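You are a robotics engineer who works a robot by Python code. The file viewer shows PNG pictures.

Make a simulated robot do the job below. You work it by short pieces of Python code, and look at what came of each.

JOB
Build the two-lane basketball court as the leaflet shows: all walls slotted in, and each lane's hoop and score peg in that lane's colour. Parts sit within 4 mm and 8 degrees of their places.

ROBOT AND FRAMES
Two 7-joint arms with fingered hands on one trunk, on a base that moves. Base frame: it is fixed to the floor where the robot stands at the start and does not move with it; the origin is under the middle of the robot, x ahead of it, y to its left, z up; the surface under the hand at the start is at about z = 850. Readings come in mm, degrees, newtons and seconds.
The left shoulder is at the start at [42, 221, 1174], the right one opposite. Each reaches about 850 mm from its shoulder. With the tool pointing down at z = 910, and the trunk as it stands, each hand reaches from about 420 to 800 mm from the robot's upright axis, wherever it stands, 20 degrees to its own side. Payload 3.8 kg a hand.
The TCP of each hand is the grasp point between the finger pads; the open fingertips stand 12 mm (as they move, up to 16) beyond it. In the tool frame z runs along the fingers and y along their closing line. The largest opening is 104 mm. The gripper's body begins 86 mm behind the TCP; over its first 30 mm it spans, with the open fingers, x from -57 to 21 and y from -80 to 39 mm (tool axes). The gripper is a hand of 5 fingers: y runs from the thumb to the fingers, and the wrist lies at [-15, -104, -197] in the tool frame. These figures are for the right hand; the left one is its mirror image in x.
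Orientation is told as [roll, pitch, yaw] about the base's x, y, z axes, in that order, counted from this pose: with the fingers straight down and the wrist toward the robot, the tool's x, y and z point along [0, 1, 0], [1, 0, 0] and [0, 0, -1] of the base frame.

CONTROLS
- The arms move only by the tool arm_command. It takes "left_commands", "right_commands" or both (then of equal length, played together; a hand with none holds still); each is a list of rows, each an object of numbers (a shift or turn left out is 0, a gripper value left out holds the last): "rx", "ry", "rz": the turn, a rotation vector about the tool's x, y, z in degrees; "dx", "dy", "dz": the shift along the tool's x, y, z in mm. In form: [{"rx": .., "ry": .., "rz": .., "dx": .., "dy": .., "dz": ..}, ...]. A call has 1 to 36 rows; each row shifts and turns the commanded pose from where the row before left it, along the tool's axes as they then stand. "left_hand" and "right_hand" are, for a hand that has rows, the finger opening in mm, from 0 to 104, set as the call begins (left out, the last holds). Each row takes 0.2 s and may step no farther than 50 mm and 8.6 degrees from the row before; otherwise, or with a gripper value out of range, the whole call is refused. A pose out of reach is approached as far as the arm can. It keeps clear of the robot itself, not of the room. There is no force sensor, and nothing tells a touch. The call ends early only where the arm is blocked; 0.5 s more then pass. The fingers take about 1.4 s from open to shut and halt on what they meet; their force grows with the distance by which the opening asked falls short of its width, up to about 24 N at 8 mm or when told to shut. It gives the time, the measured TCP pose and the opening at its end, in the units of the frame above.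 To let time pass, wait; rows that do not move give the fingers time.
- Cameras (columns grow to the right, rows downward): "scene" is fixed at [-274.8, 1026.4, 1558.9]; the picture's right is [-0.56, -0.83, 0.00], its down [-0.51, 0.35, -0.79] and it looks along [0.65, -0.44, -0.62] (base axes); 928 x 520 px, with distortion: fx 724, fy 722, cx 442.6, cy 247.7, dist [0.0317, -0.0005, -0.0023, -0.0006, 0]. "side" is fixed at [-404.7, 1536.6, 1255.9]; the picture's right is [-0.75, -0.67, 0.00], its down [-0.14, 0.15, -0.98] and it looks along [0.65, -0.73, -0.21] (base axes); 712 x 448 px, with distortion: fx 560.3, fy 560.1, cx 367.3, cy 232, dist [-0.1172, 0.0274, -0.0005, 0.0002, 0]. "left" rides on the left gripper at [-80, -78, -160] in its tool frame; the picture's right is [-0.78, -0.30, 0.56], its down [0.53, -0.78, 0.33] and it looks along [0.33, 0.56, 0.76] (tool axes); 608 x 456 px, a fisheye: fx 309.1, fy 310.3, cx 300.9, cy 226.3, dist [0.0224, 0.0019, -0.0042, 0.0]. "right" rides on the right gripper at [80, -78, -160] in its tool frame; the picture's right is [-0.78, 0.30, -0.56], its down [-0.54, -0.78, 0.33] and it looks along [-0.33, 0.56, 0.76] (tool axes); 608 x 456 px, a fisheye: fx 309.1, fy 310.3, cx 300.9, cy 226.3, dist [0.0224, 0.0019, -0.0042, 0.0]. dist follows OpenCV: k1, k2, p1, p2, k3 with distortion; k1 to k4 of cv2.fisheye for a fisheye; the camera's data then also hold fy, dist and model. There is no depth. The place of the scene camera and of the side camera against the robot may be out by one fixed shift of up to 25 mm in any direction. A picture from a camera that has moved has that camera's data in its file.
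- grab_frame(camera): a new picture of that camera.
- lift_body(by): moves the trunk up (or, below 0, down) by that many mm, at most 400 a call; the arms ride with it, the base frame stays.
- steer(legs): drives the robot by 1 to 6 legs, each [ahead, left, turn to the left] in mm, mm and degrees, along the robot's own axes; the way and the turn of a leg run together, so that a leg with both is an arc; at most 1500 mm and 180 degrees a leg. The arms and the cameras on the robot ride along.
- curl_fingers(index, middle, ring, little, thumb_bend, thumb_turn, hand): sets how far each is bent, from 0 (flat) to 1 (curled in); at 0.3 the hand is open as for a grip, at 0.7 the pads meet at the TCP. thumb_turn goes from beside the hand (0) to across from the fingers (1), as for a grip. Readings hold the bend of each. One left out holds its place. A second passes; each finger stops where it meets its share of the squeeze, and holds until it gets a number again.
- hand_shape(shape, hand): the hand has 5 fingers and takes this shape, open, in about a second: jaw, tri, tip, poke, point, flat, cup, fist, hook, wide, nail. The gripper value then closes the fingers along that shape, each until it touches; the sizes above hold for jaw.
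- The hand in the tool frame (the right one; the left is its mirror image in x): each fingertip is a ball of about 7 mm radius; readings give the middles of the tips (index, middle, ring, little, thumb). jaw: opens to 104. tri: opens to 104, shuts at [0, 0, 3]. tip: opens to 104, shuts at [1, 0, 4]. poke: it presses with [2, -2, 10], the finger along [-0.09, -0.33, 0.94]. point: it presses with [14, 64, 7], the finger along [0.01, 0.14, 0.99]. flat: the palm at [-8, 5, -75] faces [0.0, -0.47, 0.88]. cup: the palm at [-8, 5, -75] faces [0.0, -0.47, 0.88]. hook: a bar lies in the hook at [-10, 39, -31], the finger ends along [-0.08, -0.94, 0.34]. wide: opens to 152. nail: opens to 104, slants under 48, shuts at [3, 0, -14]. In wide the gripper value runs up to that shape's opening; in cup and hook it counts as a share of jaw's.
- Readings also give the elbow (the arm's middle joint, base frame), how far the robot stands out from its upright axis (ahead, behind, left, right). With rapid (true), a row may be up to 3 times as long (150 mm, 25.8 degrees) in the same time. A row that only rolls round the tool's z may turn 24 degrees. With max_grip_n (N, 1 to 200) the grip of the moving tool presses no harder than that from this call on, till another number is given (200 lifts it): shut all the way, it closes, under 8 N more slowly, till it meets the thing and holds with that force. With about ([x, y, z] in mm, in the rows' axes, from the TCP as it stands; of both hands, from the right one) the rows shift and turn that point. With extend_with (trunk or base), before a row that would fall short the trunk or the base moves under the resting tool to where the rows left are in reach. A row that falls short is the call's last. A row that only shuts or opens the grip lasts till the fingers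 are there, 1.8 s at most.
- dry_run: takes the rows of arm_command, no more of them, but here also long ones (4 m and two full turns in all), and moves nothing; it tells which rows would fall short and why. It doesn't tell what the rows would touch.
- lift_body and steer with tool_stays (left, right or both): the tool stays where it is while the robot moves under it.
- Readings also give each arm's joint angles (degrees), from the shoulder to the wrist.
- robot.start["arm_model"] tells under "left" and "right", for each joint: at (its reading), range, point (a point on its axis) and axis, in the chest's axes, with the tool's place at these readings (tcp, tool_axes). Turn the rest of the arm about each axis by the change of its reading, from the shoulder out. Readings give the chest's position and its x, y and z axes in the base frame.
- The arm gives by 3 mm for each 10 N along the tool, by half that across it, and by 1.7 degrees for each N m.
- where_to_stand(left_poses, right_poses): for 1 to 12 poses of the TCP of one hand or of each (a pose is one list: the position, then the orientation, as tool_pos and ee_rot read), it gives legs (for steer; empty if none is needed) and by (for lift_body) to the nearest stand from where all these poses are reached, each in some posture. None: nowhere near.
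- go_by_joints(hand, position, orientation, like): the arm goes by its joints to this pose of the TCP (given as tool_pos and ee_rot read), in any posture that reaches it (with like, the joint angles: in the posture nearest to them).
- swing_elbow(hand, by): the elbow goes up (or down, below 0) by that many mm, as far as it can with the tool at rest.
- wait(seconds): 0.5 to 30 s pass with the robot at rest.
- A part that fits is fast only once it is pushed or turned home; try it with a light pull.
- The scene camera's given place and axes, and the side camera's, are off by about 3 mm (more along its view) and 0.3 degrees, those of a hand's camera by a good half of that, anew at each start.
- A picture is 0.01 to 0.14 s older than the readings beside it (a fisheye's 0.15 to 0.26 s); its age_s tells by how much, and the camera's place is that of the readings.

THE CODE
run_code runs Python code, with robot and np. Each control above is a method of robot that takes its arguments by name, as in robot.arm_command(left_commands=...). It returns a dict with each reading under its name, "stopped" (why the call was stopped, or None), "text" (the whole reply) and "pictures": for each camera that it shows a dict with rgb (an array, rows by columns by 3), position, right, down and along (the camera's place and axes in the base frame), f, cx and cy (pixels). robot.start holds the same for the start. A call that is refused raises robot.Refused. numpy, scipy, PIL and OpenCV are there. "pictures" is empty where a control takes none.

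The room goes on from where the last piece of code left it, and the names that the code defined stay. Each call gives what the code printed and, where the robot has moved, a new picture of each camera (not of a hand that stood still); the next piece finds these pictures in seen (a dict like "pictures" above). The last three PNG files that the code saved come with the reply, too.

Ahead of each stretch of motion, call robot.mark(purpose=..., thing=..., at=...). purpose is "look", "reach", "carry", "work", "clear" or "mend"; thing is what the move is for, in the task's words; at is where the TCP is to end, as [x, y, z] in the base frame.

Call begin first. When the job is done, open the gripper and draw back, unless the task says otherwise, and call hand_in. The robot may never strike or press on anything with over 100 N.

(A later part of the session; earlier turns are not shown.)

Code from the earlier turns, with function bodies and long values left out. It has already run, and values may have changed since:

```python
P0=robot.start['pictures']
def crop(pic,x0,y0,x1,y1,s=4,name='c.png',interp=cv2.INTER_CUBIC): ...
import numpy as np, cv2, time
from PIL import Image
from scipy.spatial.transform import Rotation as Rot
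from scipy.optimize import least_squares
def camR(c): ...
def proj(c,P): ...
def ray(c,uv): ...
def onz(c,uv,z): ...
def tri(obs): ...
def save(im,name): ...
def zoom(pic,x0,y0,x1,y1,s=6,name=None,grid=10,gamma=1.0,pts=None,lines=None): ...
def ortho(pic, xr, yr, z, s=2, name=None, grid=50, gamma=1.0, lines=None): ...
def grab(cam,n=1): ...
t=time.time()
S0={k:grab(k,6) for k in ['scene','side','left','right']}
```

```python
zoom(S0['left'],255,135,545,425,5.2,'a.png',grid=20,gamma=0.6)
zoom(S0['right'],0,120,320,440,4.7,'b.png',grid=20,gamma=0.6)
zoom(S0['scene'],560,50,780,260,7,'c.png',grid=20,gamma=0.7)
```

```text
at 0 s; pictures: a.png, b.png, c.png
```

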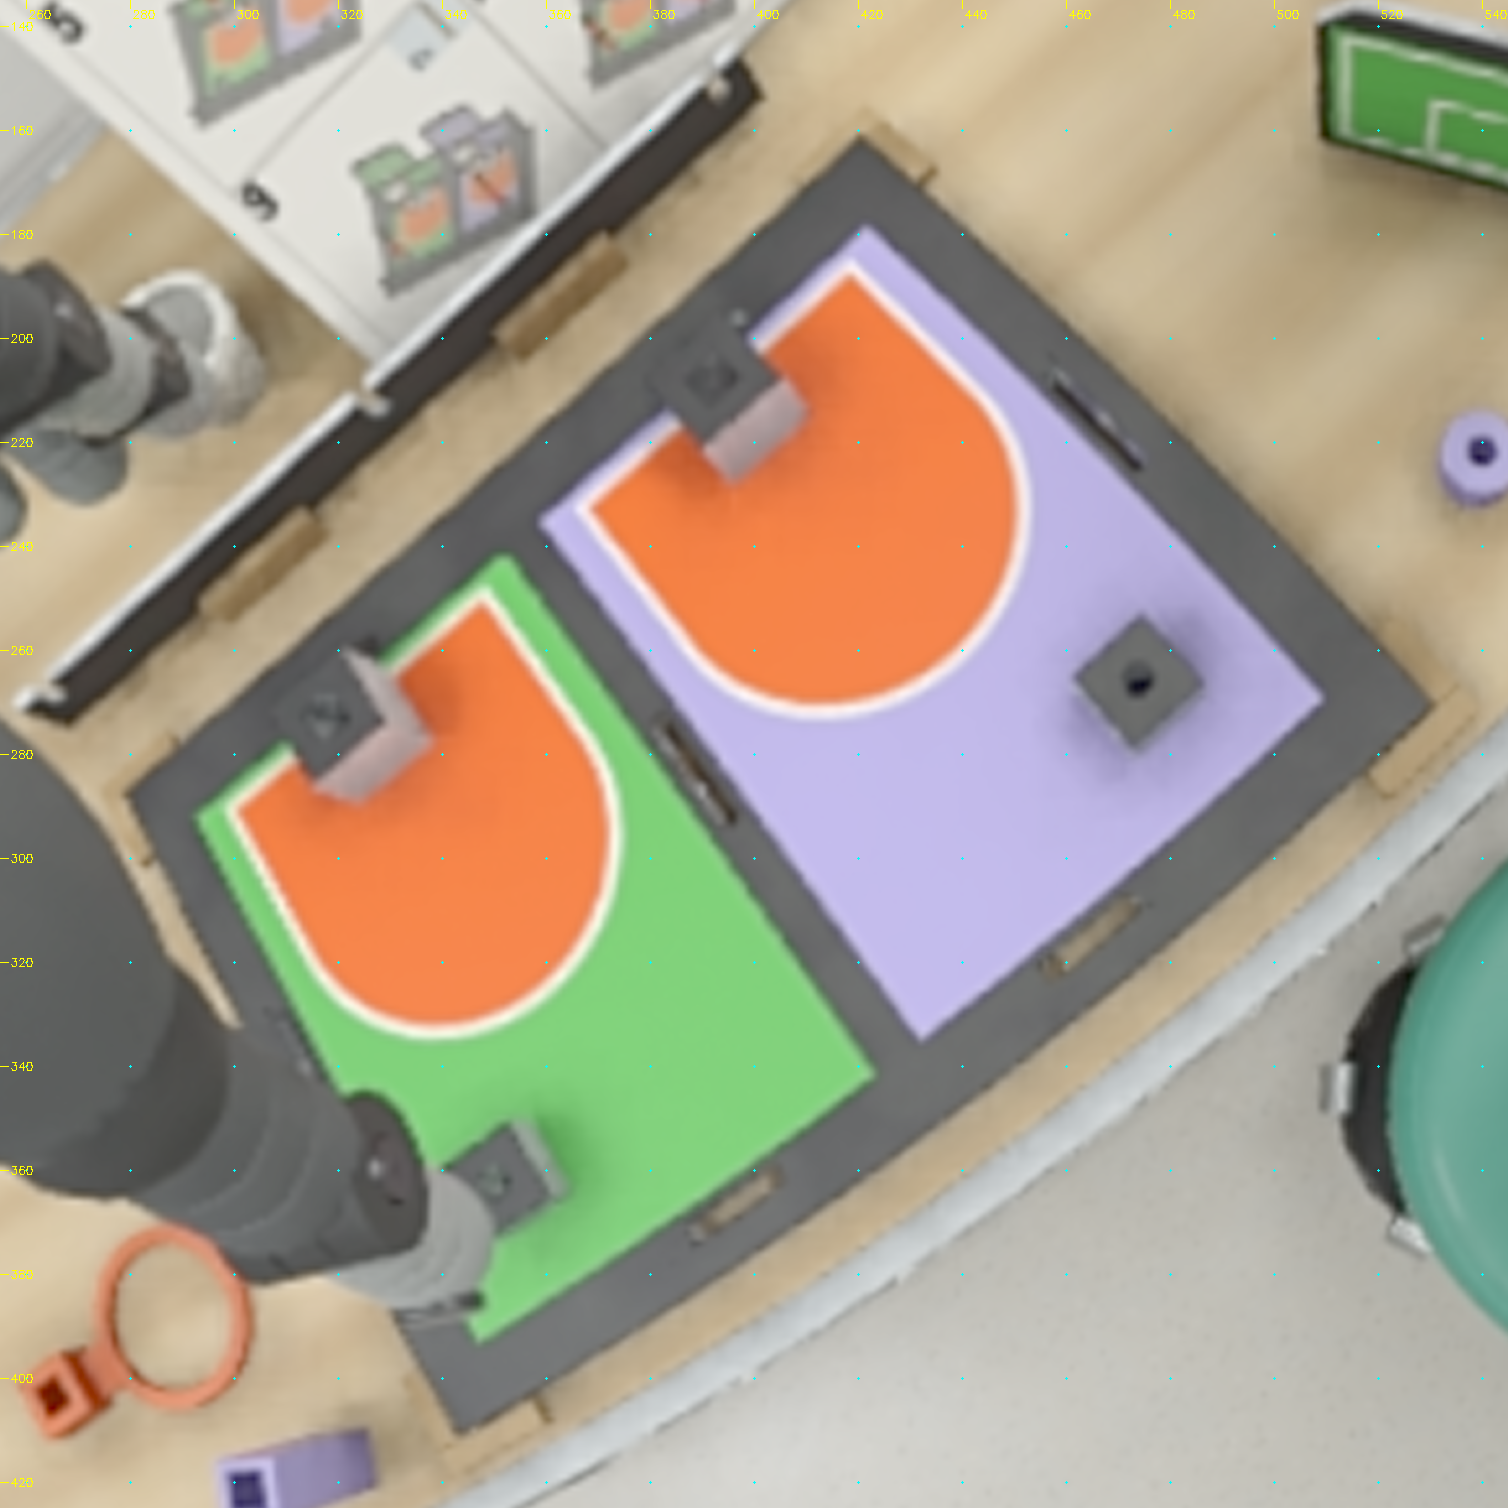

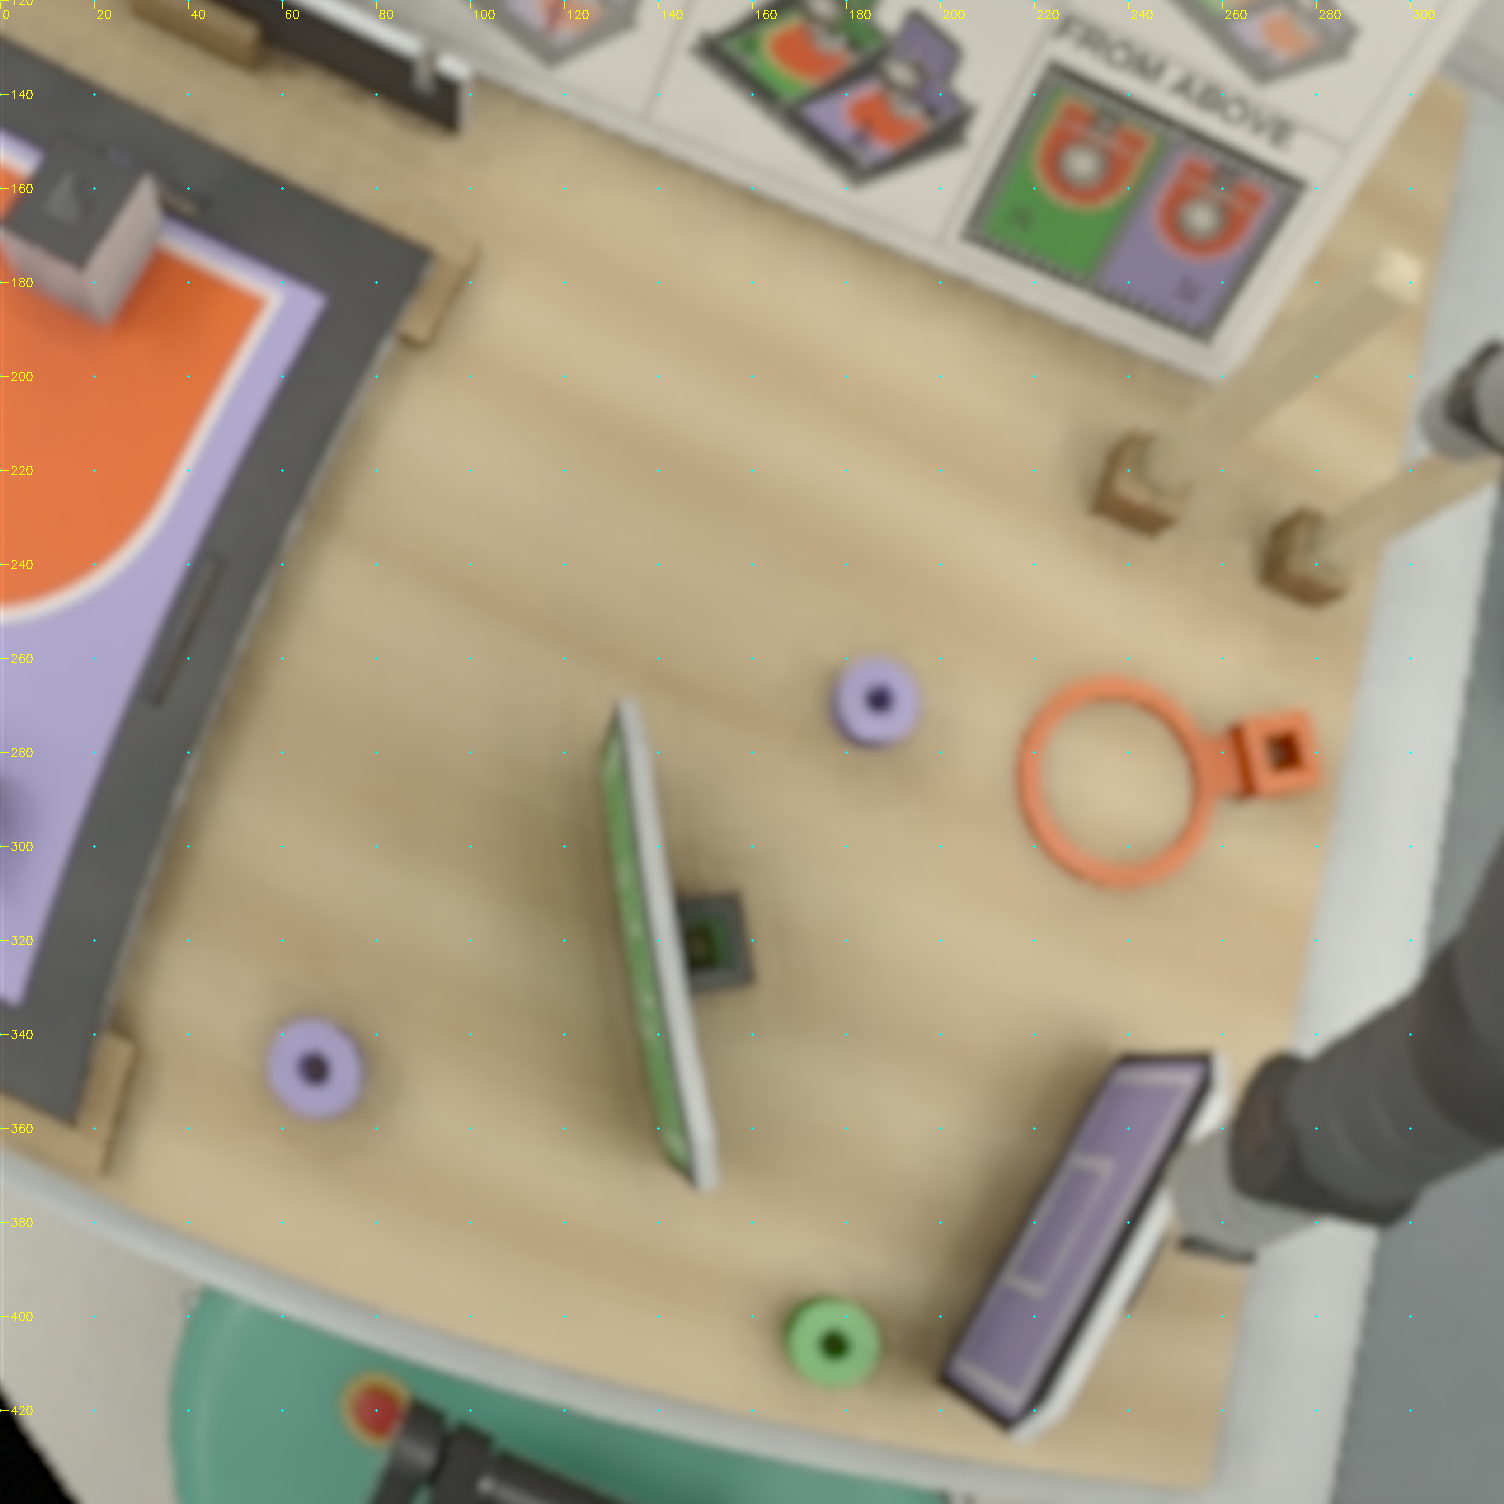

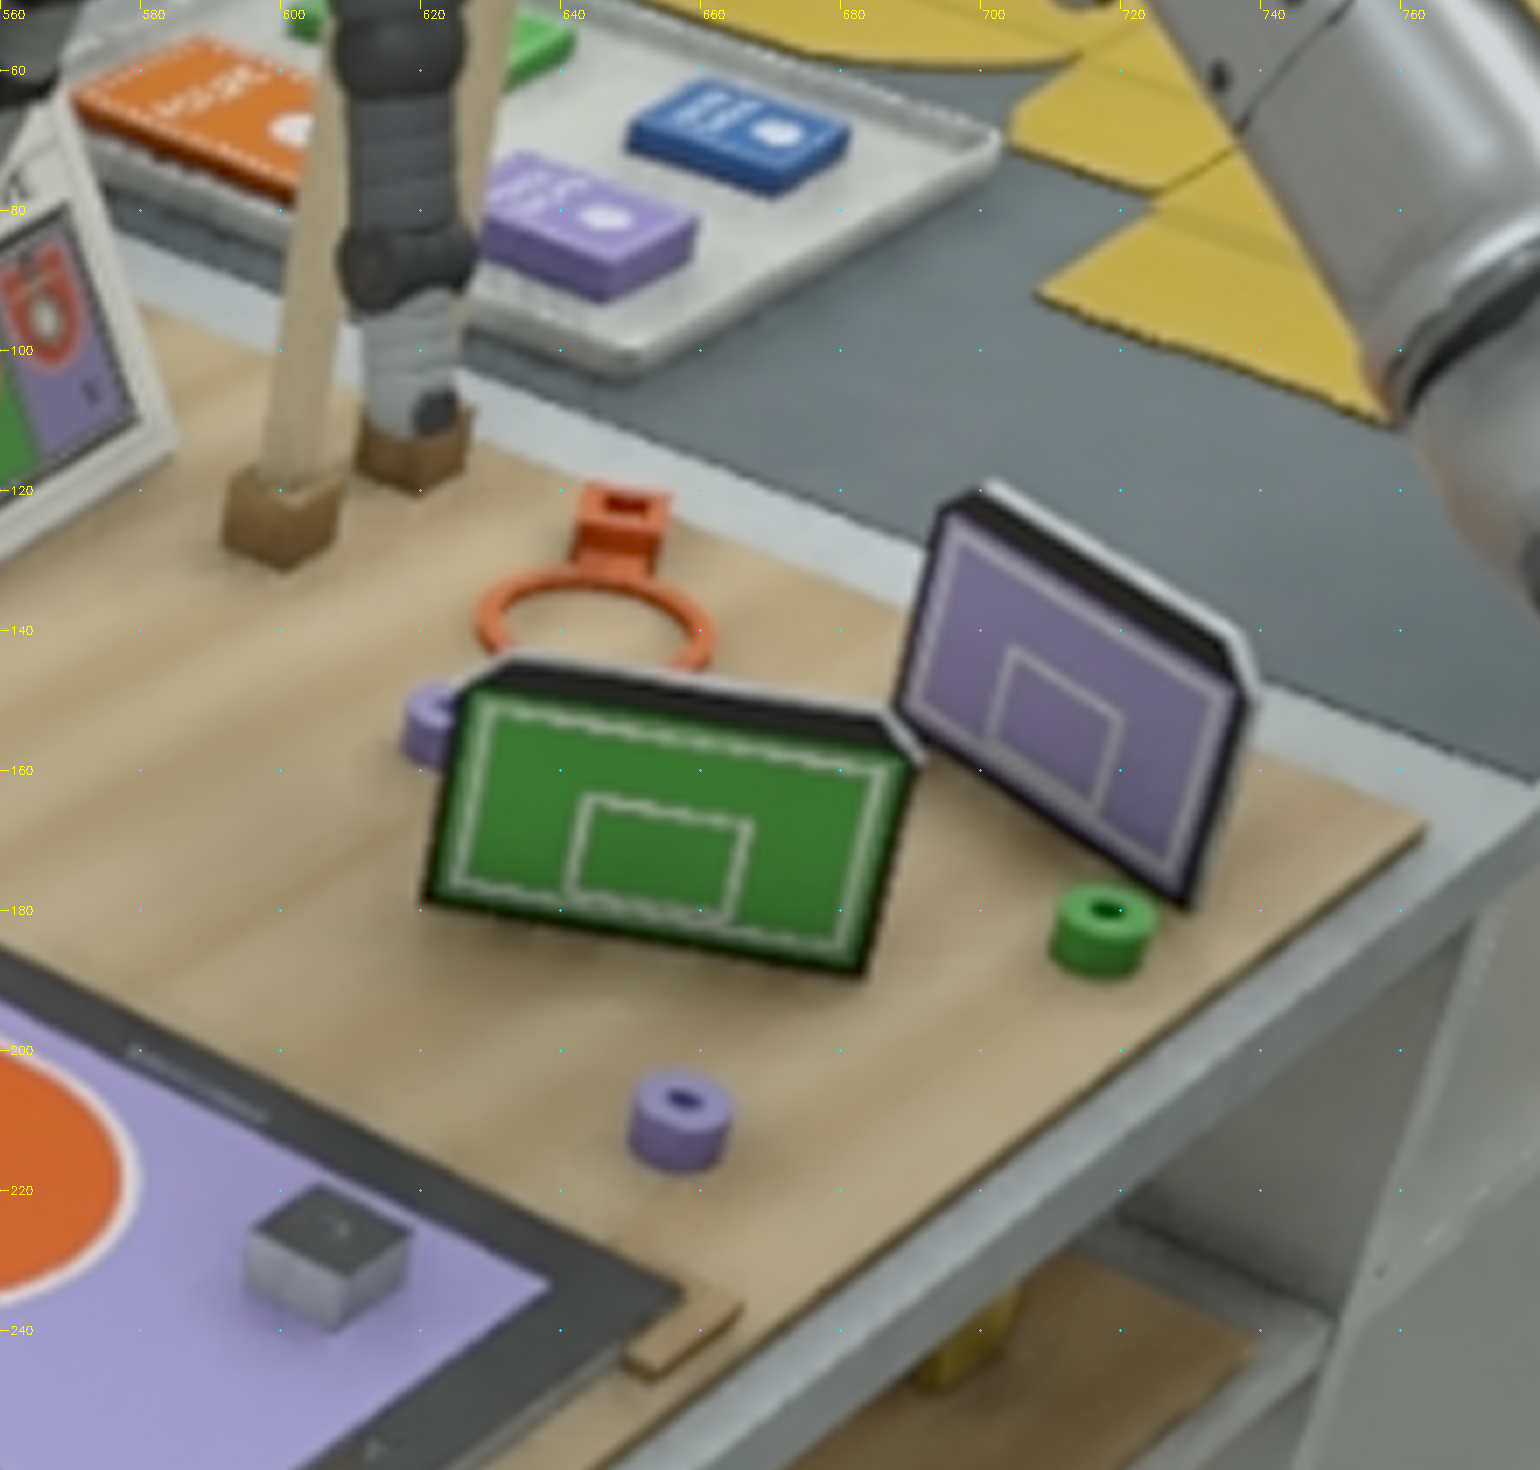

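```python
def zz(x0,y0,s): return lambda a,b:(x0+a/s,y0+b/s)
sb=zz(350,140,5); lz=zz(255,135,5.2); rz=zz(0,120,4.7); sc=zz(560,50,7); sd=zz(170,170,4.5); sa=zz(110,140,5.5)
OBS={
'gBL':{'scene':sb(311,594),'left':lz(196,816),'side':sd(878,482)},
'gBR':{'scene':sb(636,399),'left':lz(506,552)},
'gFR':{'scene':sb(1134,692),'left':lz(876,1075),'side':sd(1337,477)},
'gFL':{'scene':sb(810,931),'left':lz(479,1343),'side':sd(1226,544)},
'pBL':{'scene':sb(667,381),'left':lz(539,521),'side':sd(1022,415)},
'pBR':{'scene':sb(948,214),'left':lz(866,224),'right':rz(327,298)},
'pFR':{'scene':sb(1444,467),'left':lz(1325,697),'right':rz(17,1005),'side':sd(1437,406)},
'pFL':{'scene':sb(1166,672),'left':lz(921,1041),'side':sd(1347,468)},
'bBL':{'scene':sb(199,588),'left':lz(124,795),'side':sd(812,487)},
'bBR':{'scene':sb(929,164),'left':lz(861,137),'right':rz(433,257)},
'bFR':{'scene':sb(1540,473),'left':lz(1435,706),'right':rz(76,1127),'side':sd(1484,408)},
'bFL':{'scene':sb(815,1022),'left':lz(462,1437)},
'beadA':{'scene':sc(685,1099),'left':lz(1482,451),'right':rz(314,1069),'side':sd(1453,371)},
'beadG':{'scene':sc(1108,910),'right':rz(834,1345),'side':sd(1566,331)},
'collarR':{'scene':sc(627,505),'right':rz(1283,751)},
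'collarL':{'scene':sb(251,1095),'left':lz(53,1398),'side':sd(968,611)},
'slP':{'scene':sb(676,946),'left':lz(246,1488),'side':sd(1190,490)},
'slG':{'scene':sa(1286,162),'side':sd(601,338)},
'peg1':{'scene':sa(818,1153),'side':sd(606,548)},
'peg2':{'scene':sa(1053,1013),'side':sd(694,510)},
'post1':{'right':rz(1398,270),'side':sd(1219,79)},
'leaf':{'scene':sc(176,447),'right':rz(1222,385),'side':sd(1160,281)},
'tabFR':{'scene':sc(1426,826),'right':rz(1214,1490),'side':sd(1652,323)},
'bwTL':{'scene':sa(64,582),'side':sd(84,434)},
'bwTR':{'scene':sa(1158,98),'side':sd(540,301)},
'gbBL':{'scene':sc(421,901),'left':lz(1321,135),'side':sd(1326,357)},
}
def adj(c,d):
    c=dict(c); R=Rot.from_rotvec(np.radians(d[3:6])).as_matrix()
    c['position']=np.array(c['position'])+d[:3]
    for k in ['right','down','along']: c[k]=R@c[k]
    return c
def orthon(c):
    c=dict(c); U,_,Vt=np.linalg.svd(camR(c)); M=U@Vt; c['right'],c['down'],c['along']=M; return c
S0={k:orthon(v) for k,v in S0.items()}
names=list(OBS); cams=['scene','side','left','right']
X0=np.array([tri([(S0[k],np.array(v)) for k,v in OBS[n].items()])[0] for n in names])
flat=[i for i,n in enumerate(names) if n[0] in 'gpb' and n[1:] in ('BL','BR','FR','FL')]
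def res(p):
    sh=p[:3]; D=p[3:27].reshape(4,6); X=p[27:].reshape(-1,3)
    C={k:adj(S0[k],D[i]+(np.r_[sh,0,0,0] if i<2 else 0)) for i,k in enumerate(cams)}
    r=[]
    for n,x in zip(names,X):
        for k,v in OBS[n].items(): r+=list((proj(C[k],x)-v)/0.4)
    r+=list(sh/15)
    for i in range(4): r+=list(D[i,:3]/(3 if i<2 else 1.5))+list(D[i,3:]/(0.25 if i<2 else 0.15))
    r+=list((X[flat,2]-X[flat,2].mean())/0.2)
    return np.array(r)
s=least_squares(res,np.r_[np.zeros(27),X0.ravel()],loss='soft_l1')
p=s.x; np.set_printoptions(precision=2,suppress=True,linewidth=160)
print(p[:3]); print(p[3:27].reshape(4,6))
D=p[3:27].reshape(4,6); CD={k:D[i]+(np.r_[p[:3],0,0,0] if i<2 else 0) for i,k in enumerate(cams)}
C={k:adj(S0[k],CD[k]) for k in cams}
X=dict(zip(names,p[27:].reshape(-1,3)))
for n in names: print(n,X[n],{k:np.round(proj(C[k],X[n])-v,1).tolist() for k,v in OBS[n].items()})
```

```text
[-17.3    3.06  -0.28]
[[-1.33  0.14  1.84  0.16  0.26 -0.  ]
 [ 0.79 -0.02 -1.85  0.15  0.09  0.03]
 [ 0.69 -0.53 -0.3  -0.05 -0.    0.08]
 [-0.54  0.5   0.31  0.21  0.   -0.08]]
gBL [429.05 596.08 870.37] {'scene': [0.1, -0.3], 'left': [0.1, 0.3], 'side': [-0.4, 0.3]}
gBR [453.43 457.5  870.38] {'scene': [-0.0, 0.2], 'left': [0.0, -0.1]}
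gFR [255.46 423.31 870.37] {'scene': [0.0, 0.6], 'left': [0.1, -0.1], 'side': [-0.2, -0.5]}
gFL [231.51 561.87 870.42] {'scene': [-0.0, 0.1], 'left': [0.1, -0.2], 'side': [0.0, 0.4]}
pBL [456.05 443.01 870.4 ] {'scene': [0.1, 0.1], 'left': [0.2, -0.0], 'side': [-0.6, 0.4]}
pBR [480.47 304.72 870.4 ] {'scene': [-0.1, 0.2], 'left': [0.0, 0.2], 'right': [0.3, 0.0]}
pFR [282.21 269.96 870.47] {'scene': [-0.2, 0.4], 'left': [-0.1, 0.1], 'right': [0.4, 0.2], 'side': [-0.1, 0.8]}
pFL [257.97 408.48 870.35] {'scene': [0.1, -0.0], 'left': [-0.0, 0.0], 'side': [-0.1, 0.0]}
bBL [450.73 622.29 870.3 ] {'scene': [0.1, -0.4], 'left': [-0.1, 0.3], 'side': [-0.0, -0.2]}
bBR [508.92 288.62 870.32] {'scene': [0.3, -0.0], 'left': [0.1, -0.1], 'right': [-0.2, -0.4]}
bFR [264.2  245.33 870.26] {'scene': [0.3, -0.3], 'left': [-0.1, -0.4], 'right': [-1.7, 0.0], 'side': [0.1, -0.3]}
bFL [206.16 579.75 870.26] {'scene': [0.3, -1.3], 'left': [-1.0, 0.3]}
beadA [312.12 196.04 874.71] {'scene': [0.0, 0.1], 'left': [-0.1, -0.1], 'right': [-0.0, -0.0], 'side': [0.3, -0.1]}
beadG [310.23  51.34 874.83] {'scene': [-0.2, 0.1], 'right': [0.1, 0.1], 'side': [-0.0, -0.2]}
collarR [520.4   -3.45 875.27] {'scene': [-0.4, -0.1], 'right': [0.0, 0.3]}
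collarL [261.05 719.98 874.54] {'scene': [-0.1, 0.5], 'left': [-0.0, -0.7], 'side': [0.5, -1.0]}
slP [211.25 624.07 916.77] {'scene': [-0.1, -0.2], 'left': [0.2, 0.3], 'side': [-0.2, 0.1]}
slG [645.65 592.72 913.29] {'scene': [-0.1, -0.1], 'side': [0.2, 0.1]}
peg1 [328.93 874.15 924.77] {'scene': [-0.1, -0.1], 'side': [0.2, 0.1]}
peg2 [339.69 813.29 924.94] {'scene': [-0.1, -0.0], 'side': [0.1, 0.1]}
post1 [ 575.4    72.31 1018.36] {'right': [0.0, -0.0], 'side': [0.1, 0.1]}
leaf [629.01  62.15 864.81] {'scene': [-0.4, 0.1], 'right': [0.1, 0.1], 'side': [0.3, -0.3]}
tabFR [306.2  -74.1  857.39] {'scene': [0.5, -0.3], 'right': [-0.2, -0.4], 'side': [0.2, 0.3]}
bwTL [602.04 955.25 939.64] {'scene': [0.1, 0.1], 'side': [-0.2, -0.1]}
bwTR [661.84 624.35 938.24] {'scene': [-0.1, -0.0], 'side': [0.1, 0.1]}
gbBL [421.77 168.96 860.84] {'scene': [0.0, 0.1], 'left': [0.1, 0.0], 'side': [-0.3, -0.2]}
at 0 s; pictures: none, as the robot has not moved
```

```python
# leaflet plane from corners
obsTL=[(C['scene'],np.array([370+22/5,0+135/5])),(C['left'],np.array([200+25/5,483/5]))]
obsTR=[(C['right'],np.array([1495/4,145/4])),(C['side'],np.array([388.5,151.5]))]
TL=tri(obsTL); TR=tri(obsTR); print(TL,TR,X['leaf'])
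TL=TL[0];TR=TR[0];BR=X['leaf']
ex=(TR-TL); Wd=np.linalg.norm(ex); ex/=Wd; ey=BR-TR; ey-=ex*(ey@ex); Hd=np.linalg.norm(ey); ey/=Hd; print(Wd,Hd,ex,ey)
def planeview(pic,O,ex,ey,xr,yr,s,gamma=1.0):
    a=xr[0]+np.arange(int((xr[1]-xr[0])*s))/s; b=yr[0]+np.arange(int((yr[1]-yr[0])*s))/s
    A,B=np.meshgrid(a,b); Pp=O+A[...,None]*ex+B[...,None]*ey
    uv=proj(pic,Pp).astype(np.float32)
    c=cv2.remap(pic['rgb'].astype(np.float32),uv[...,0],uv[...,1],cv2.INTER_LANCZOS4)
    return (255*(np.clip(c,0,255)/255)**gamma)
def sharp(pic,sg=1.0,k=1.5):
    p=dict(pic); im=pic['rgb'].astype(np.float32); p['rgb']=im+k*(im-cv2.GaussianBlur(im,(0,0),sg)); return p
save(planeview(sharp(C['left'],0.8,1),TL,ex,ey,(0,Wd),(0,Hd),3.8),'a.png')
save(planeview(sharp(C['right'],1.2,2),TL,ex,ey,(0,Wd),(0,Hd),3.8),'b.png')
save(np.vstack([planeview(sharp(C[k],1.0,1.5),TL,ex,ey,(90,320),(Hd*0.66,Hd*0.66+75),7) for k in ['left','right','scene']]),'c.png')
```

```text
(array([ 676.01,  501.97, 1124.73]), [[0.1, 0.6], [-0.3, -0.4]]) (array([ 775.19,   93.02, 1124.54]), [[-0.3, 0.5], [-0.1, -0.2]]) [629.01  62.15 864.81]
420.80268873026506 299.61114179341666 [ 0.24 -0.97 -0.  ] [-0.48 -0.12 -0.87]
at 0 s; pictures: a.png, b.png, c.png
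```

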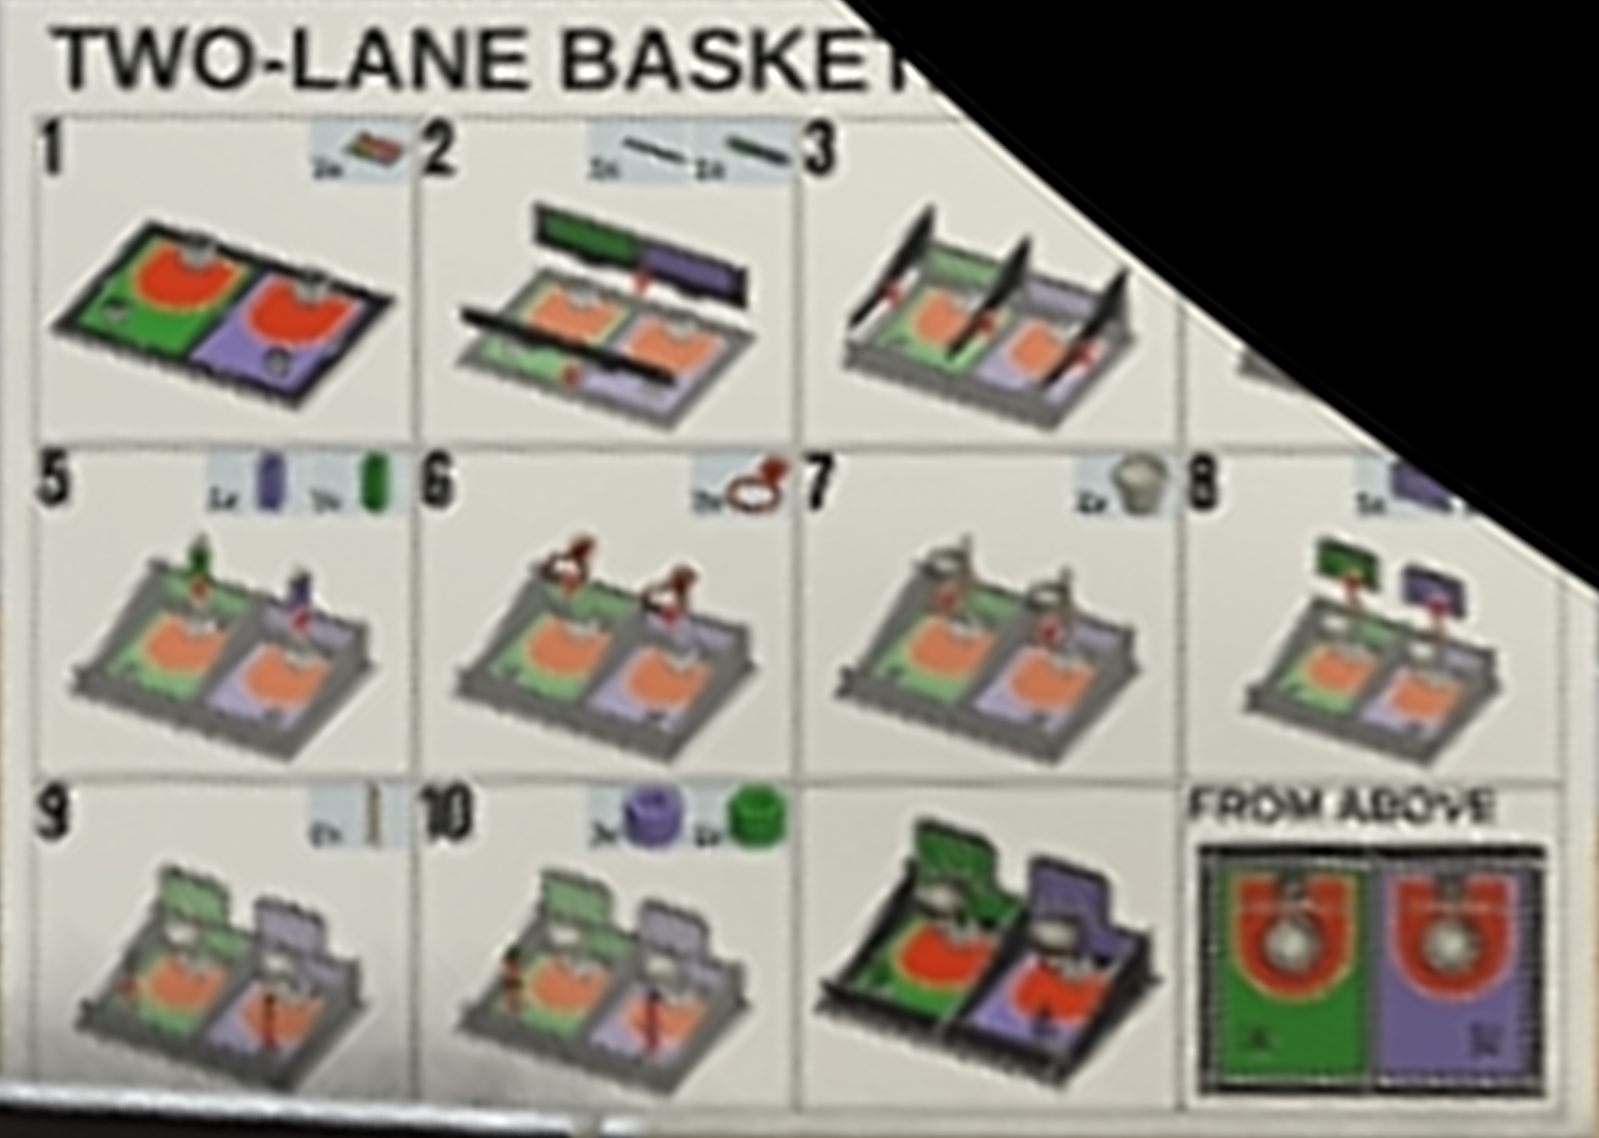

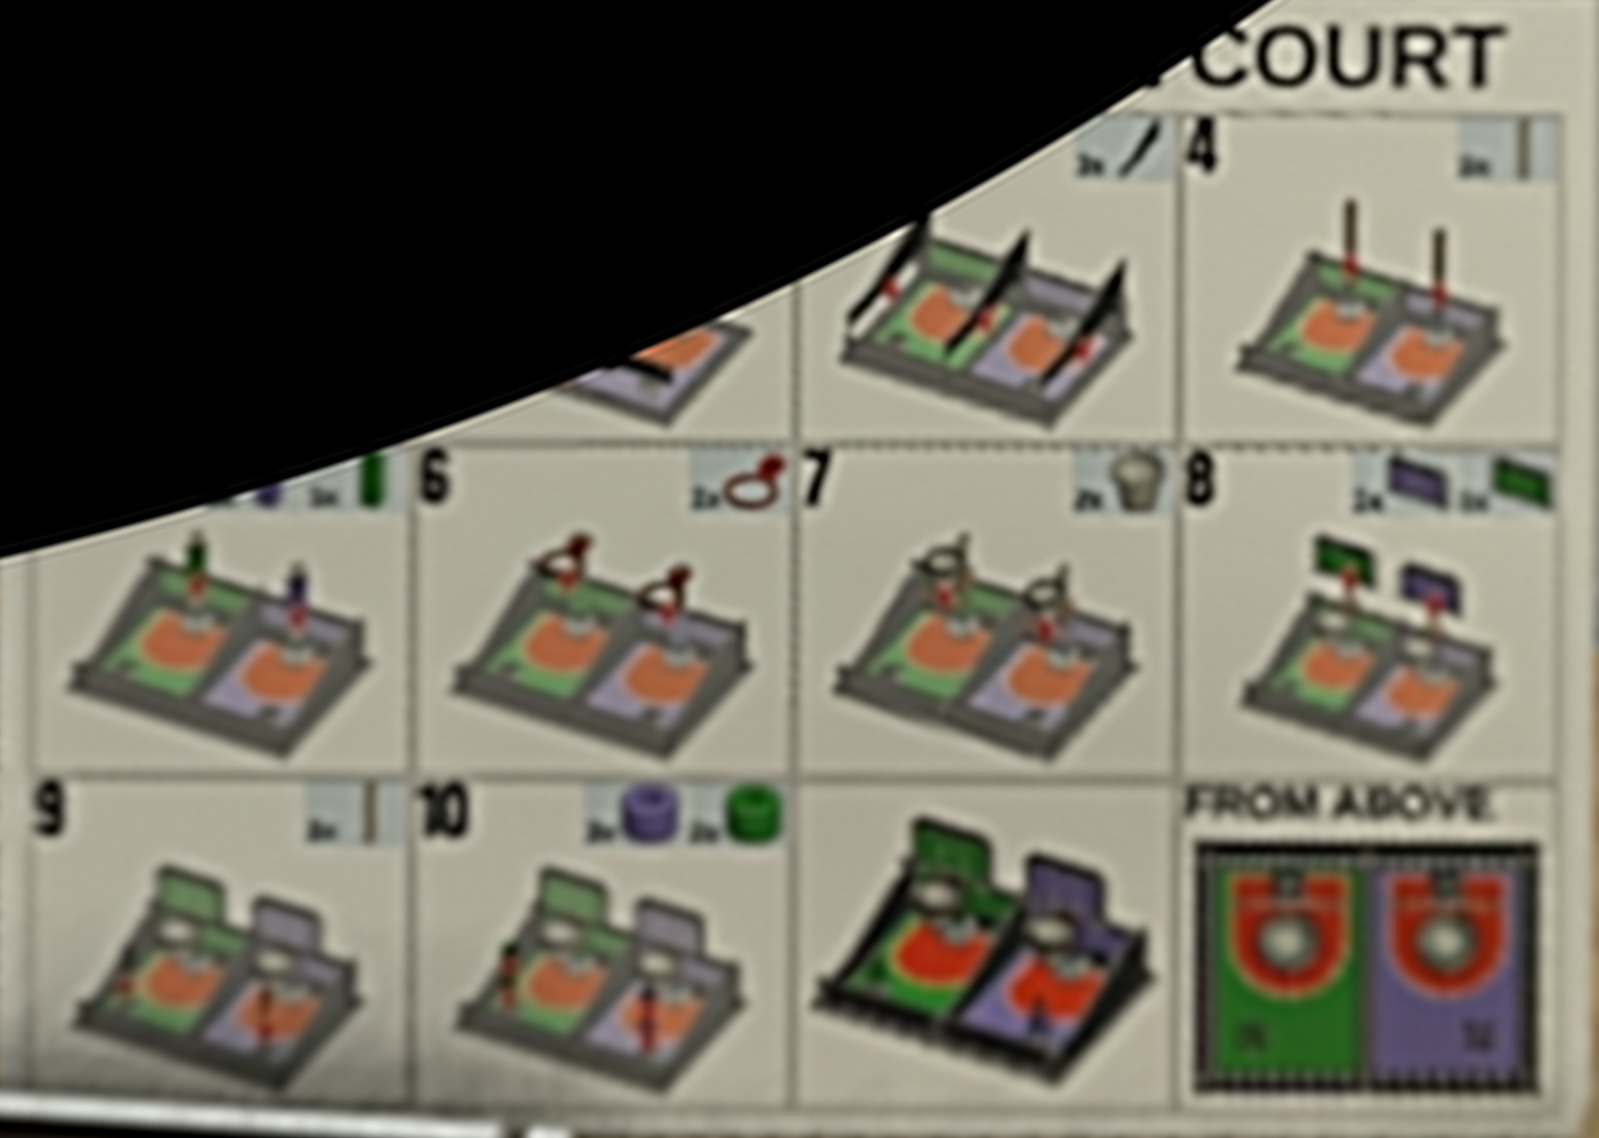

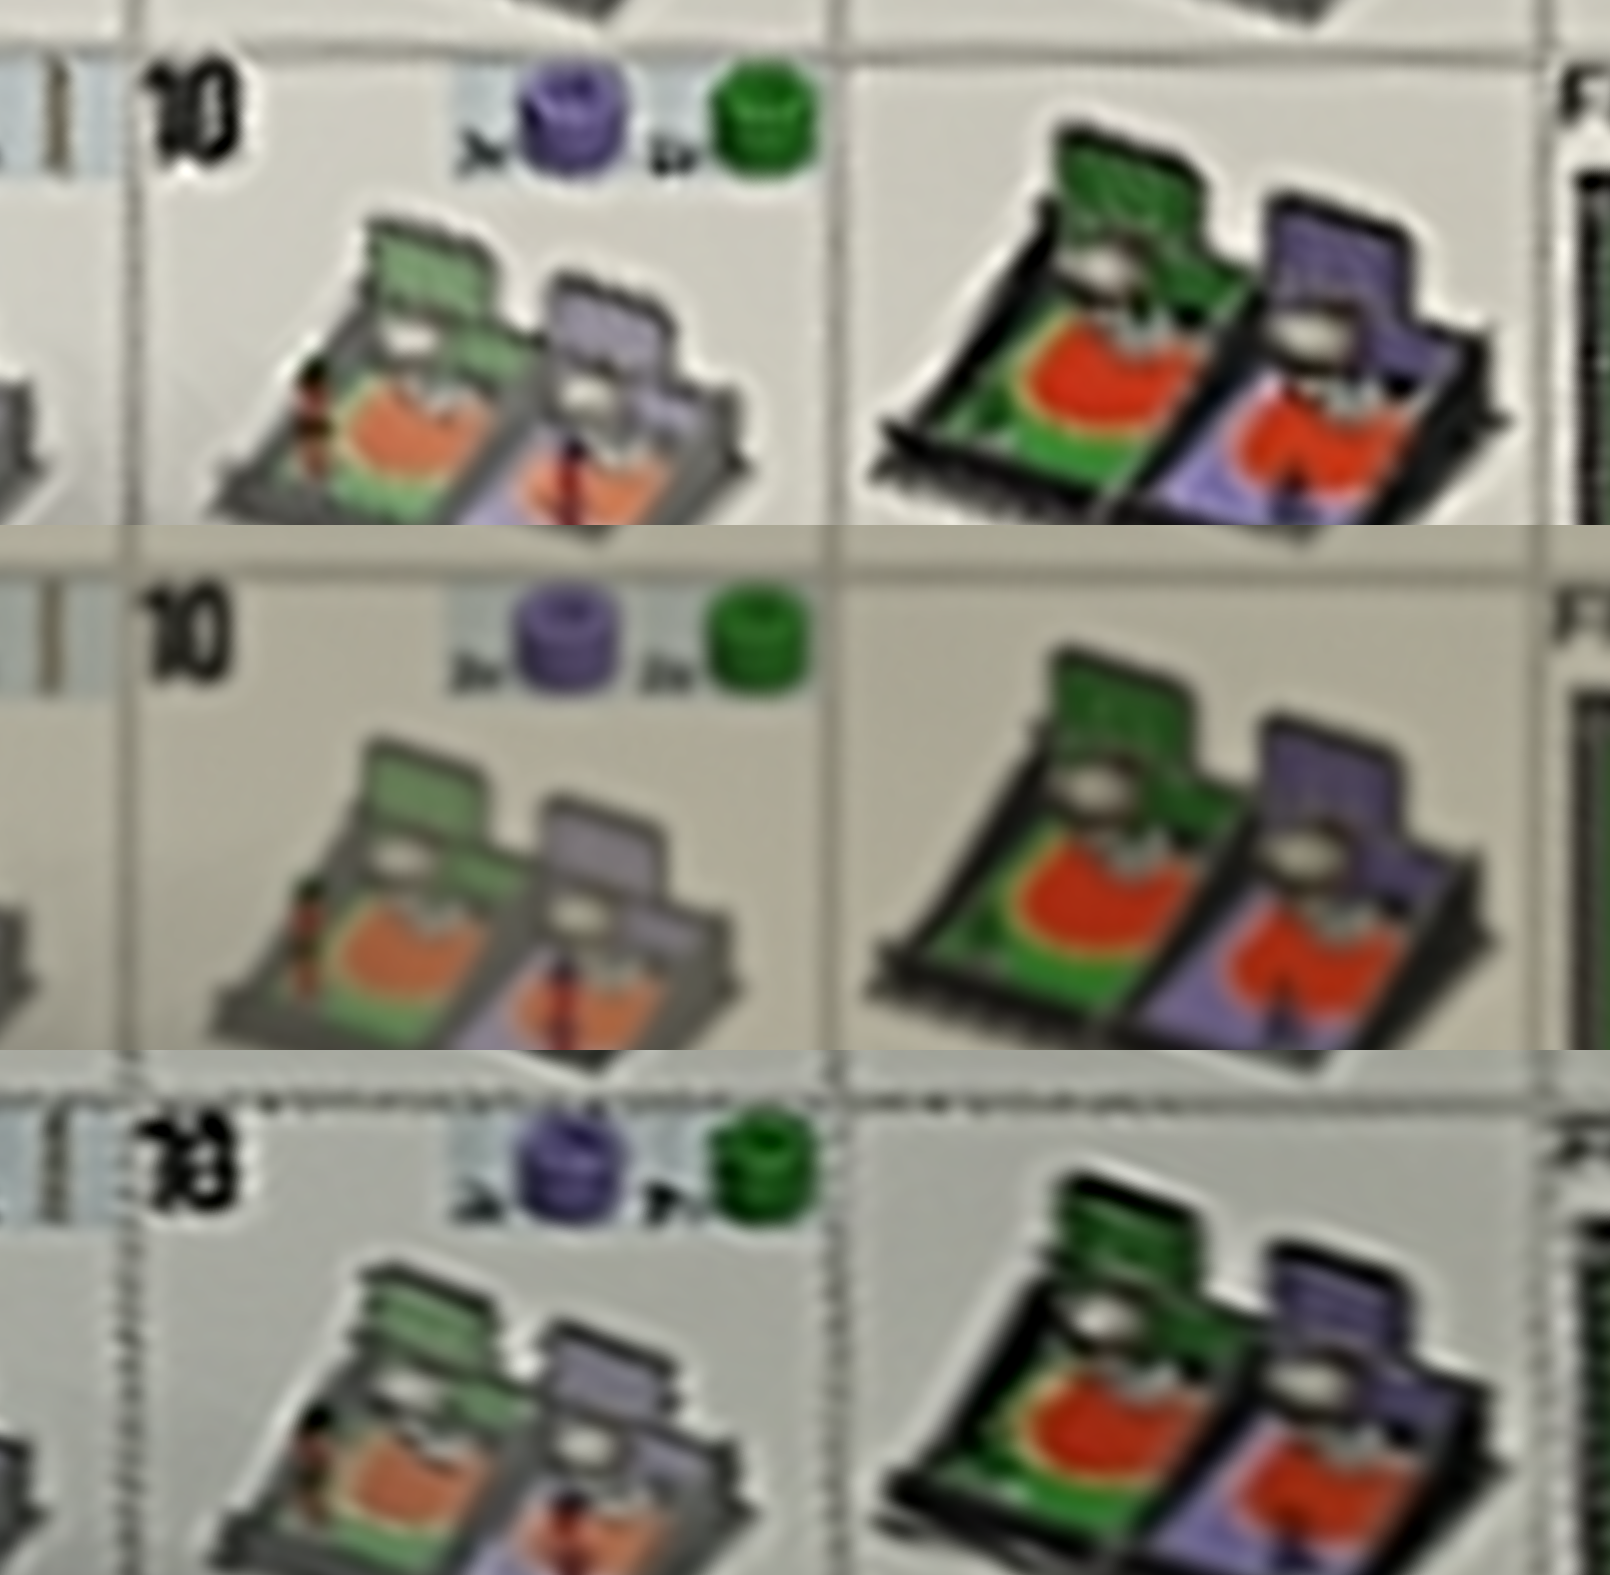

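```python
from scipy.ndimage import map_coordinates, gaussian_filter1d
def samp(im,uv):
    uv=np.asarray(uv,np.float32); sh=uv.shape[:-1]
    f=uv.reshape(-1,2)
    out=np.stack([map_coordinates(im[...,k],[f[:,1],f[:,0]],order=3,mode='nearest',prefilter=False) for k in range(3)],-1)
    return out.reshape(sh+(3,))
def prep(pic):
    if '_sp' not in pic:
        from scipy.ndimage import spline_filter
        pic['_sp']=np.stack([spline_filter(pic['rgb'][...,k].astype(np.float64),3) for k in range(3)],-1)
    return pic['_sp']
def edge_meas(pic,P,T,search=3,kind='any',thr=6,tl=1.0):
    """P points, T tangents. kind: any, +1/-1 (brighter to the right/left of the direction in the picture), ridge, valley, or a colour vector"""
    im=prep(pic); q=proj(pic,P); t=proj(pic,P+T*0.5)-q; t/=np.linalg.norm(t,axis=1)[:,None]+1e-9
    n=np.stack([-t[:,1],t[:,0]],-1)
    ss=np.arange(-search-1.5,search+1.51,0.25); tt=np.array([-tl,0,tl])
    uv=q[:,None,None,:]+ss[None,:,None,None]*n[:,None,None,:]+tt[None,None,:,None]*t[:,None,None,:]
    pr=samp(im,uv).mean(2)
    g=gaussian_filter1d(pr,2.0,axis=1,order=1)*4
    if isinstance(kind,str) and kind=='any': sc=np.linalg.norm(g,axis=2)/1.73
    elif isinstance(kind,str) and kind in('ridge','valley'):
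        sc=-gaussian_filter1d(pr.mean(2),4.0,axis=1,order=2)*16*(1 if kind=='ridge' else -1)
    elif np.ndim(kind)==0: sc=g.mean(2)*kind
    else: sc=g@(np.array(kind,float)/np.linalg.norm(kind))
    m=np.abs(ss)<=search; s2=np.where(m,sc,-1e9); i=s2.argmax(1); r=np.arange(len(P))
    a,b,c=sc[r,i-1],sc[r,i],sc[r,i+1]; den=a-2*b+c
    ok=(b>thr)&(b>=a)&(b>=c)&(den<0)
    off=ss[i]+0.25*np.where(ok,0.5*(a-c)/np.where(den<0,den,-1),0)
    H,W=im.shape[:2]; ok&=(q[:,0]>4)&(q[:,0]<W-5)&(q[:,1]>4)&(q[:,1]<H-5)
    if pic['model']=='fisheye': ok&=np.hypot(q[:,0]-pic['cx'],q[:,1]-pic['cy'])<335
    if 'mask' in pic: ok&=~pic['mask'][np.clip(q[:,1].round().astype(int),0,H-1),np.clip(q[:,0].round().astype(int),0,W-1)]
    return q+off[:,None]*n,n,ok,b
def Rz(a): return Rot.from_euler('z',a,degrees=True).as_matrix()
def seg(a,b,n,m=0.08):
    a=np.array(a,float);b=np.array(b,float); t=np.linspace(m,1-m,n)[:,None]
    return a+(b-a)*t,np.tile((b-a)/np.linalg.norm(b-a),(n,1))
def court_pts(d):
    hu,vi,vo,bu,bv,u0=d; E=[]
    for sg in (1,-1):
        E+=[seg([-hu,sg*vi,0],[hu,sg*vi,0],24),seg([-hu,sg*vo,0],[hu,sg*vo,0],24),seg([-hu,sg*vi,0],[-hu,sg*vo,0],18),
            seg([hu,sg*vi,0],[hu,sg*(vi+35),0],5,0.15),seg([hu,sg*(vo-35),0],[hu,sg*vo,0],5,0.15)]
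    return np.concatenate([e[0] for e in E]),np.concatenate([e[1] for e in E])
cen=np.mean([X[k] for k in ['gBL','gBR','gFR','gFL','pBL','pBR','pFR','pFL']],0); print(cen)
par=np.r_[cen,9.95,100.5,7.4,148,0,0,0]
# mask of the hands in their own cameras (start pose)
def polymask(shape,poly):
    m=np.zeros(shape[:2],np.uint8); cv2.fillPoly(m,[np.array(poly,np.int32)],1); return m>0
S0['left']['mask']=polymask(S0['left']['rgb'].shape,[(0,250),(90,230),(190,170),(300,185),(300,225),(255,270),(300,328),(335,342),(354,365),(352,393),(300,386),(200,350),(170,455),(0,455)])
p=np.r_[par[:7],np.zeros(27)]; p[7:34]=s.x[:27]; XX=s.x[27:].copy()
def camsof(p):
    D=p[10:34].reshape(4,6); return {k:adj(S0[k],D[i]+(np.r_[p[7:10],0,0,0] if i<2 else 0)) for i,k in enumerate(cams)}
for k in cams: prep(S0[k])
def cp(p):
    Pm,Tm=court_pts(np.r_[p[4:7],0,0,0]); R=Rz(p[3]); return Pm@R.T+p[:3],Tm@R.T
q=np.r_[p,XX]
for it in range(3):
    Cc=camsof(q); Pw,Tw=cp(q); M={k:edge_meas(Cc[k],Pw,Tw,2 if it==0 else 1.2,'any',12) for k in cams}
    def rr(q):
        Cc=camsof(q); Pw,_=cp(q); r=[]
        for k in cams:
            m,n,ok,_=M[k]; r.append((((proj(Cc[k],Pw)-m)*n).sum(1)[ok])/0.35)
        Xs=q[34:].reshape(-1,3)
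        for nme,x in zip(names,Xs):
            if nme[0] in 'gp' and nme[1:] in ('BL','BR','FR','FL'):
                r.append(x-X[nme]); continue
            for k,v in OBS[nme].items(): r.append((proj(Cc[k],x)-v)/0.5)
        r.append(q[7:10]/15); D=q[10:34].reshape(4,6)
        for i in range(4): r+= [D[i,:3]/(3 if i<2 else 1.5),D[i,3:]/(0.25 if i<2 else 0.15)]
        return np.concatenate(r)
    q=least_squares(rr,q,loss='soft_l1').x
    print(q[:10])
print(q[10:34].reshape(4,6)); Cc=camsof(q); Pw,_=cp(q)
for k in cams:
    m,n,ok,_=M[k]; e=((proj(Cc[k],Pw)-m)*n).sum(1)[ok]; print(k,ok.sum(),np.median(np.abs(e)))
C=Cc; D=q[10:34].reshape(4,6); CD={k:D[i]+(np.r_[q[7:10],0,0,0] if i<2 else 0) for i,k in enumerate(cams)}
O=q[:3].copy(); YAW=q[3]; RT=Rz(YAW); LANE=q[4:7].copy()
def T2B(p): return np.asarray(p,float)@RT.T+O
def B2T(p): return (np.asarray(p,float)-O)@RT
X=dict(zip(names,q[34:].reshape(-1,3)))
for n in names: print(n,B2T(X[n]))
def tview(pic,ur,vr,w,s=4,gamma=1.0,grid=20,lines=None):
    c=planeview(pic,T2B([ur[1],vr[1],w]),-RT[:,1],-RT[:,0],(0,vr[1]-vr[0]),(0,ur[1]-ur[0]),s,gamma).astype(np.uint8).copy()
    if grid:
        for x in range(int(np.ceil(ur[0]/grid))*grid,int(ur[1]),grid):
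            R=int((ur[1]-x)*s); cv2.putText(c,str(x),(2,R+4),0,0.4,(255,255,0),1)
            for y in range(int(np.ceil(vr[0]/grid))*grid,int(vr[1]),grid): cv2.circle(c,(int((vr[1]-y)*s),R),1,(0,255,255),-1)
        for y in range(int(np.ceil(vr[0]/grid))*grid,int(vr[1]),grid): cv2.putText(c,str(y),(int((vr[1]-y)*s)-12,12),0,0.4,(255,255,0),1)
    if lines is not None:
        for L in lines:
            L=np.array(L,float); qq=np.stack([(vr[1]-L[:,1])*s,(ur[1]-L[:,0])*s],-1)
            cv2.polylines(c,[np.round(qq*16).astype(np.int32)],False,(255,0,255),1,cv2.LINE_AA,4)
    return c
save(tview(C['left'],(-140,140),(-190,190),0,4,0.5),'a.png')
save(tview(C['scene'],(-140,140),(-190,190),0,4,0.5),'b.png')
save(tview(C['right'],(-140,140),(-190,190),0,4,0.5),'c.png')
```

```text
[355.77 433.11 870.4 ]
[355.77 433.57 869.97   9.9  100.36   7.6  148.53 -19.51   4.83   0.43]
[355.99 433.55 869.5    9.89 100.59   7.66 148.63 -20.24   4.85  -0.57]
[355.99 433.45 869.57   9.89 100.59   7.66 148.59 -20.23   4.57  -0.49]
[[-1.88  0.09  0.46  0.18  0.07 -0.02]
 [ 1.2   0.08 -0.48  0.24  0.07  0.06]
 [ 0.34 -0.55  0.25 -0.09 -0.02  0.11]
 [-0.21  0.5  -0.25  0.1   0.01 -0.11]]
scene 146 0.03856648839170821
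side 136 0.07049039224223062
left 132 0.04471201632990898
right 30 0.02561644286674196
gBL [ 99.9  147.67   0.79]
gBR [100.12   6.96   0.81]
gFR [-100.78    7.27    0.8 ]
gFL [-100.59  147.88    0.85]
pBL [100.22  -7.76   0.83]
pBR [ 100.53 -148.19    0.83]
pFR [-100.75 -148.4     0.9 ]
pFL [-100.85   -7.77    0.78]
bBL [126.55 170.08  -0.88]
bBR [ 126.71 -169.67   -1.  ]
bFR [-122.32 -171.16   -2.75]
bFL [-122.58  170.42   -3.51]
beadA [ -83.89 -227.11    3.64]
beadG [-110.78 -369.65    3.58]
collarR [  87.19 -459.78    4.83]
collarL [-44.52 299.59   3.91]
slP [-110.26  213.48   46.19]
slG [314.23 106.82  42.95]
peg1 [ 48.44 440.27  55.05]
peg2 [ 48.64 378.36  55.15]
post1 [ 154.8  -394.39  147.71]
leaf [ 205.71 -413.83   -5.67]
tabFR [-136.36 -493.07  -14.04]
bwTL [332.75 472.9   70.01]
bwTR [335.6  135.29  68.04]
gbBL [  20.02 -273.14  -10.37]
at 0 s; pictures: a.png, b.png, c.png
```

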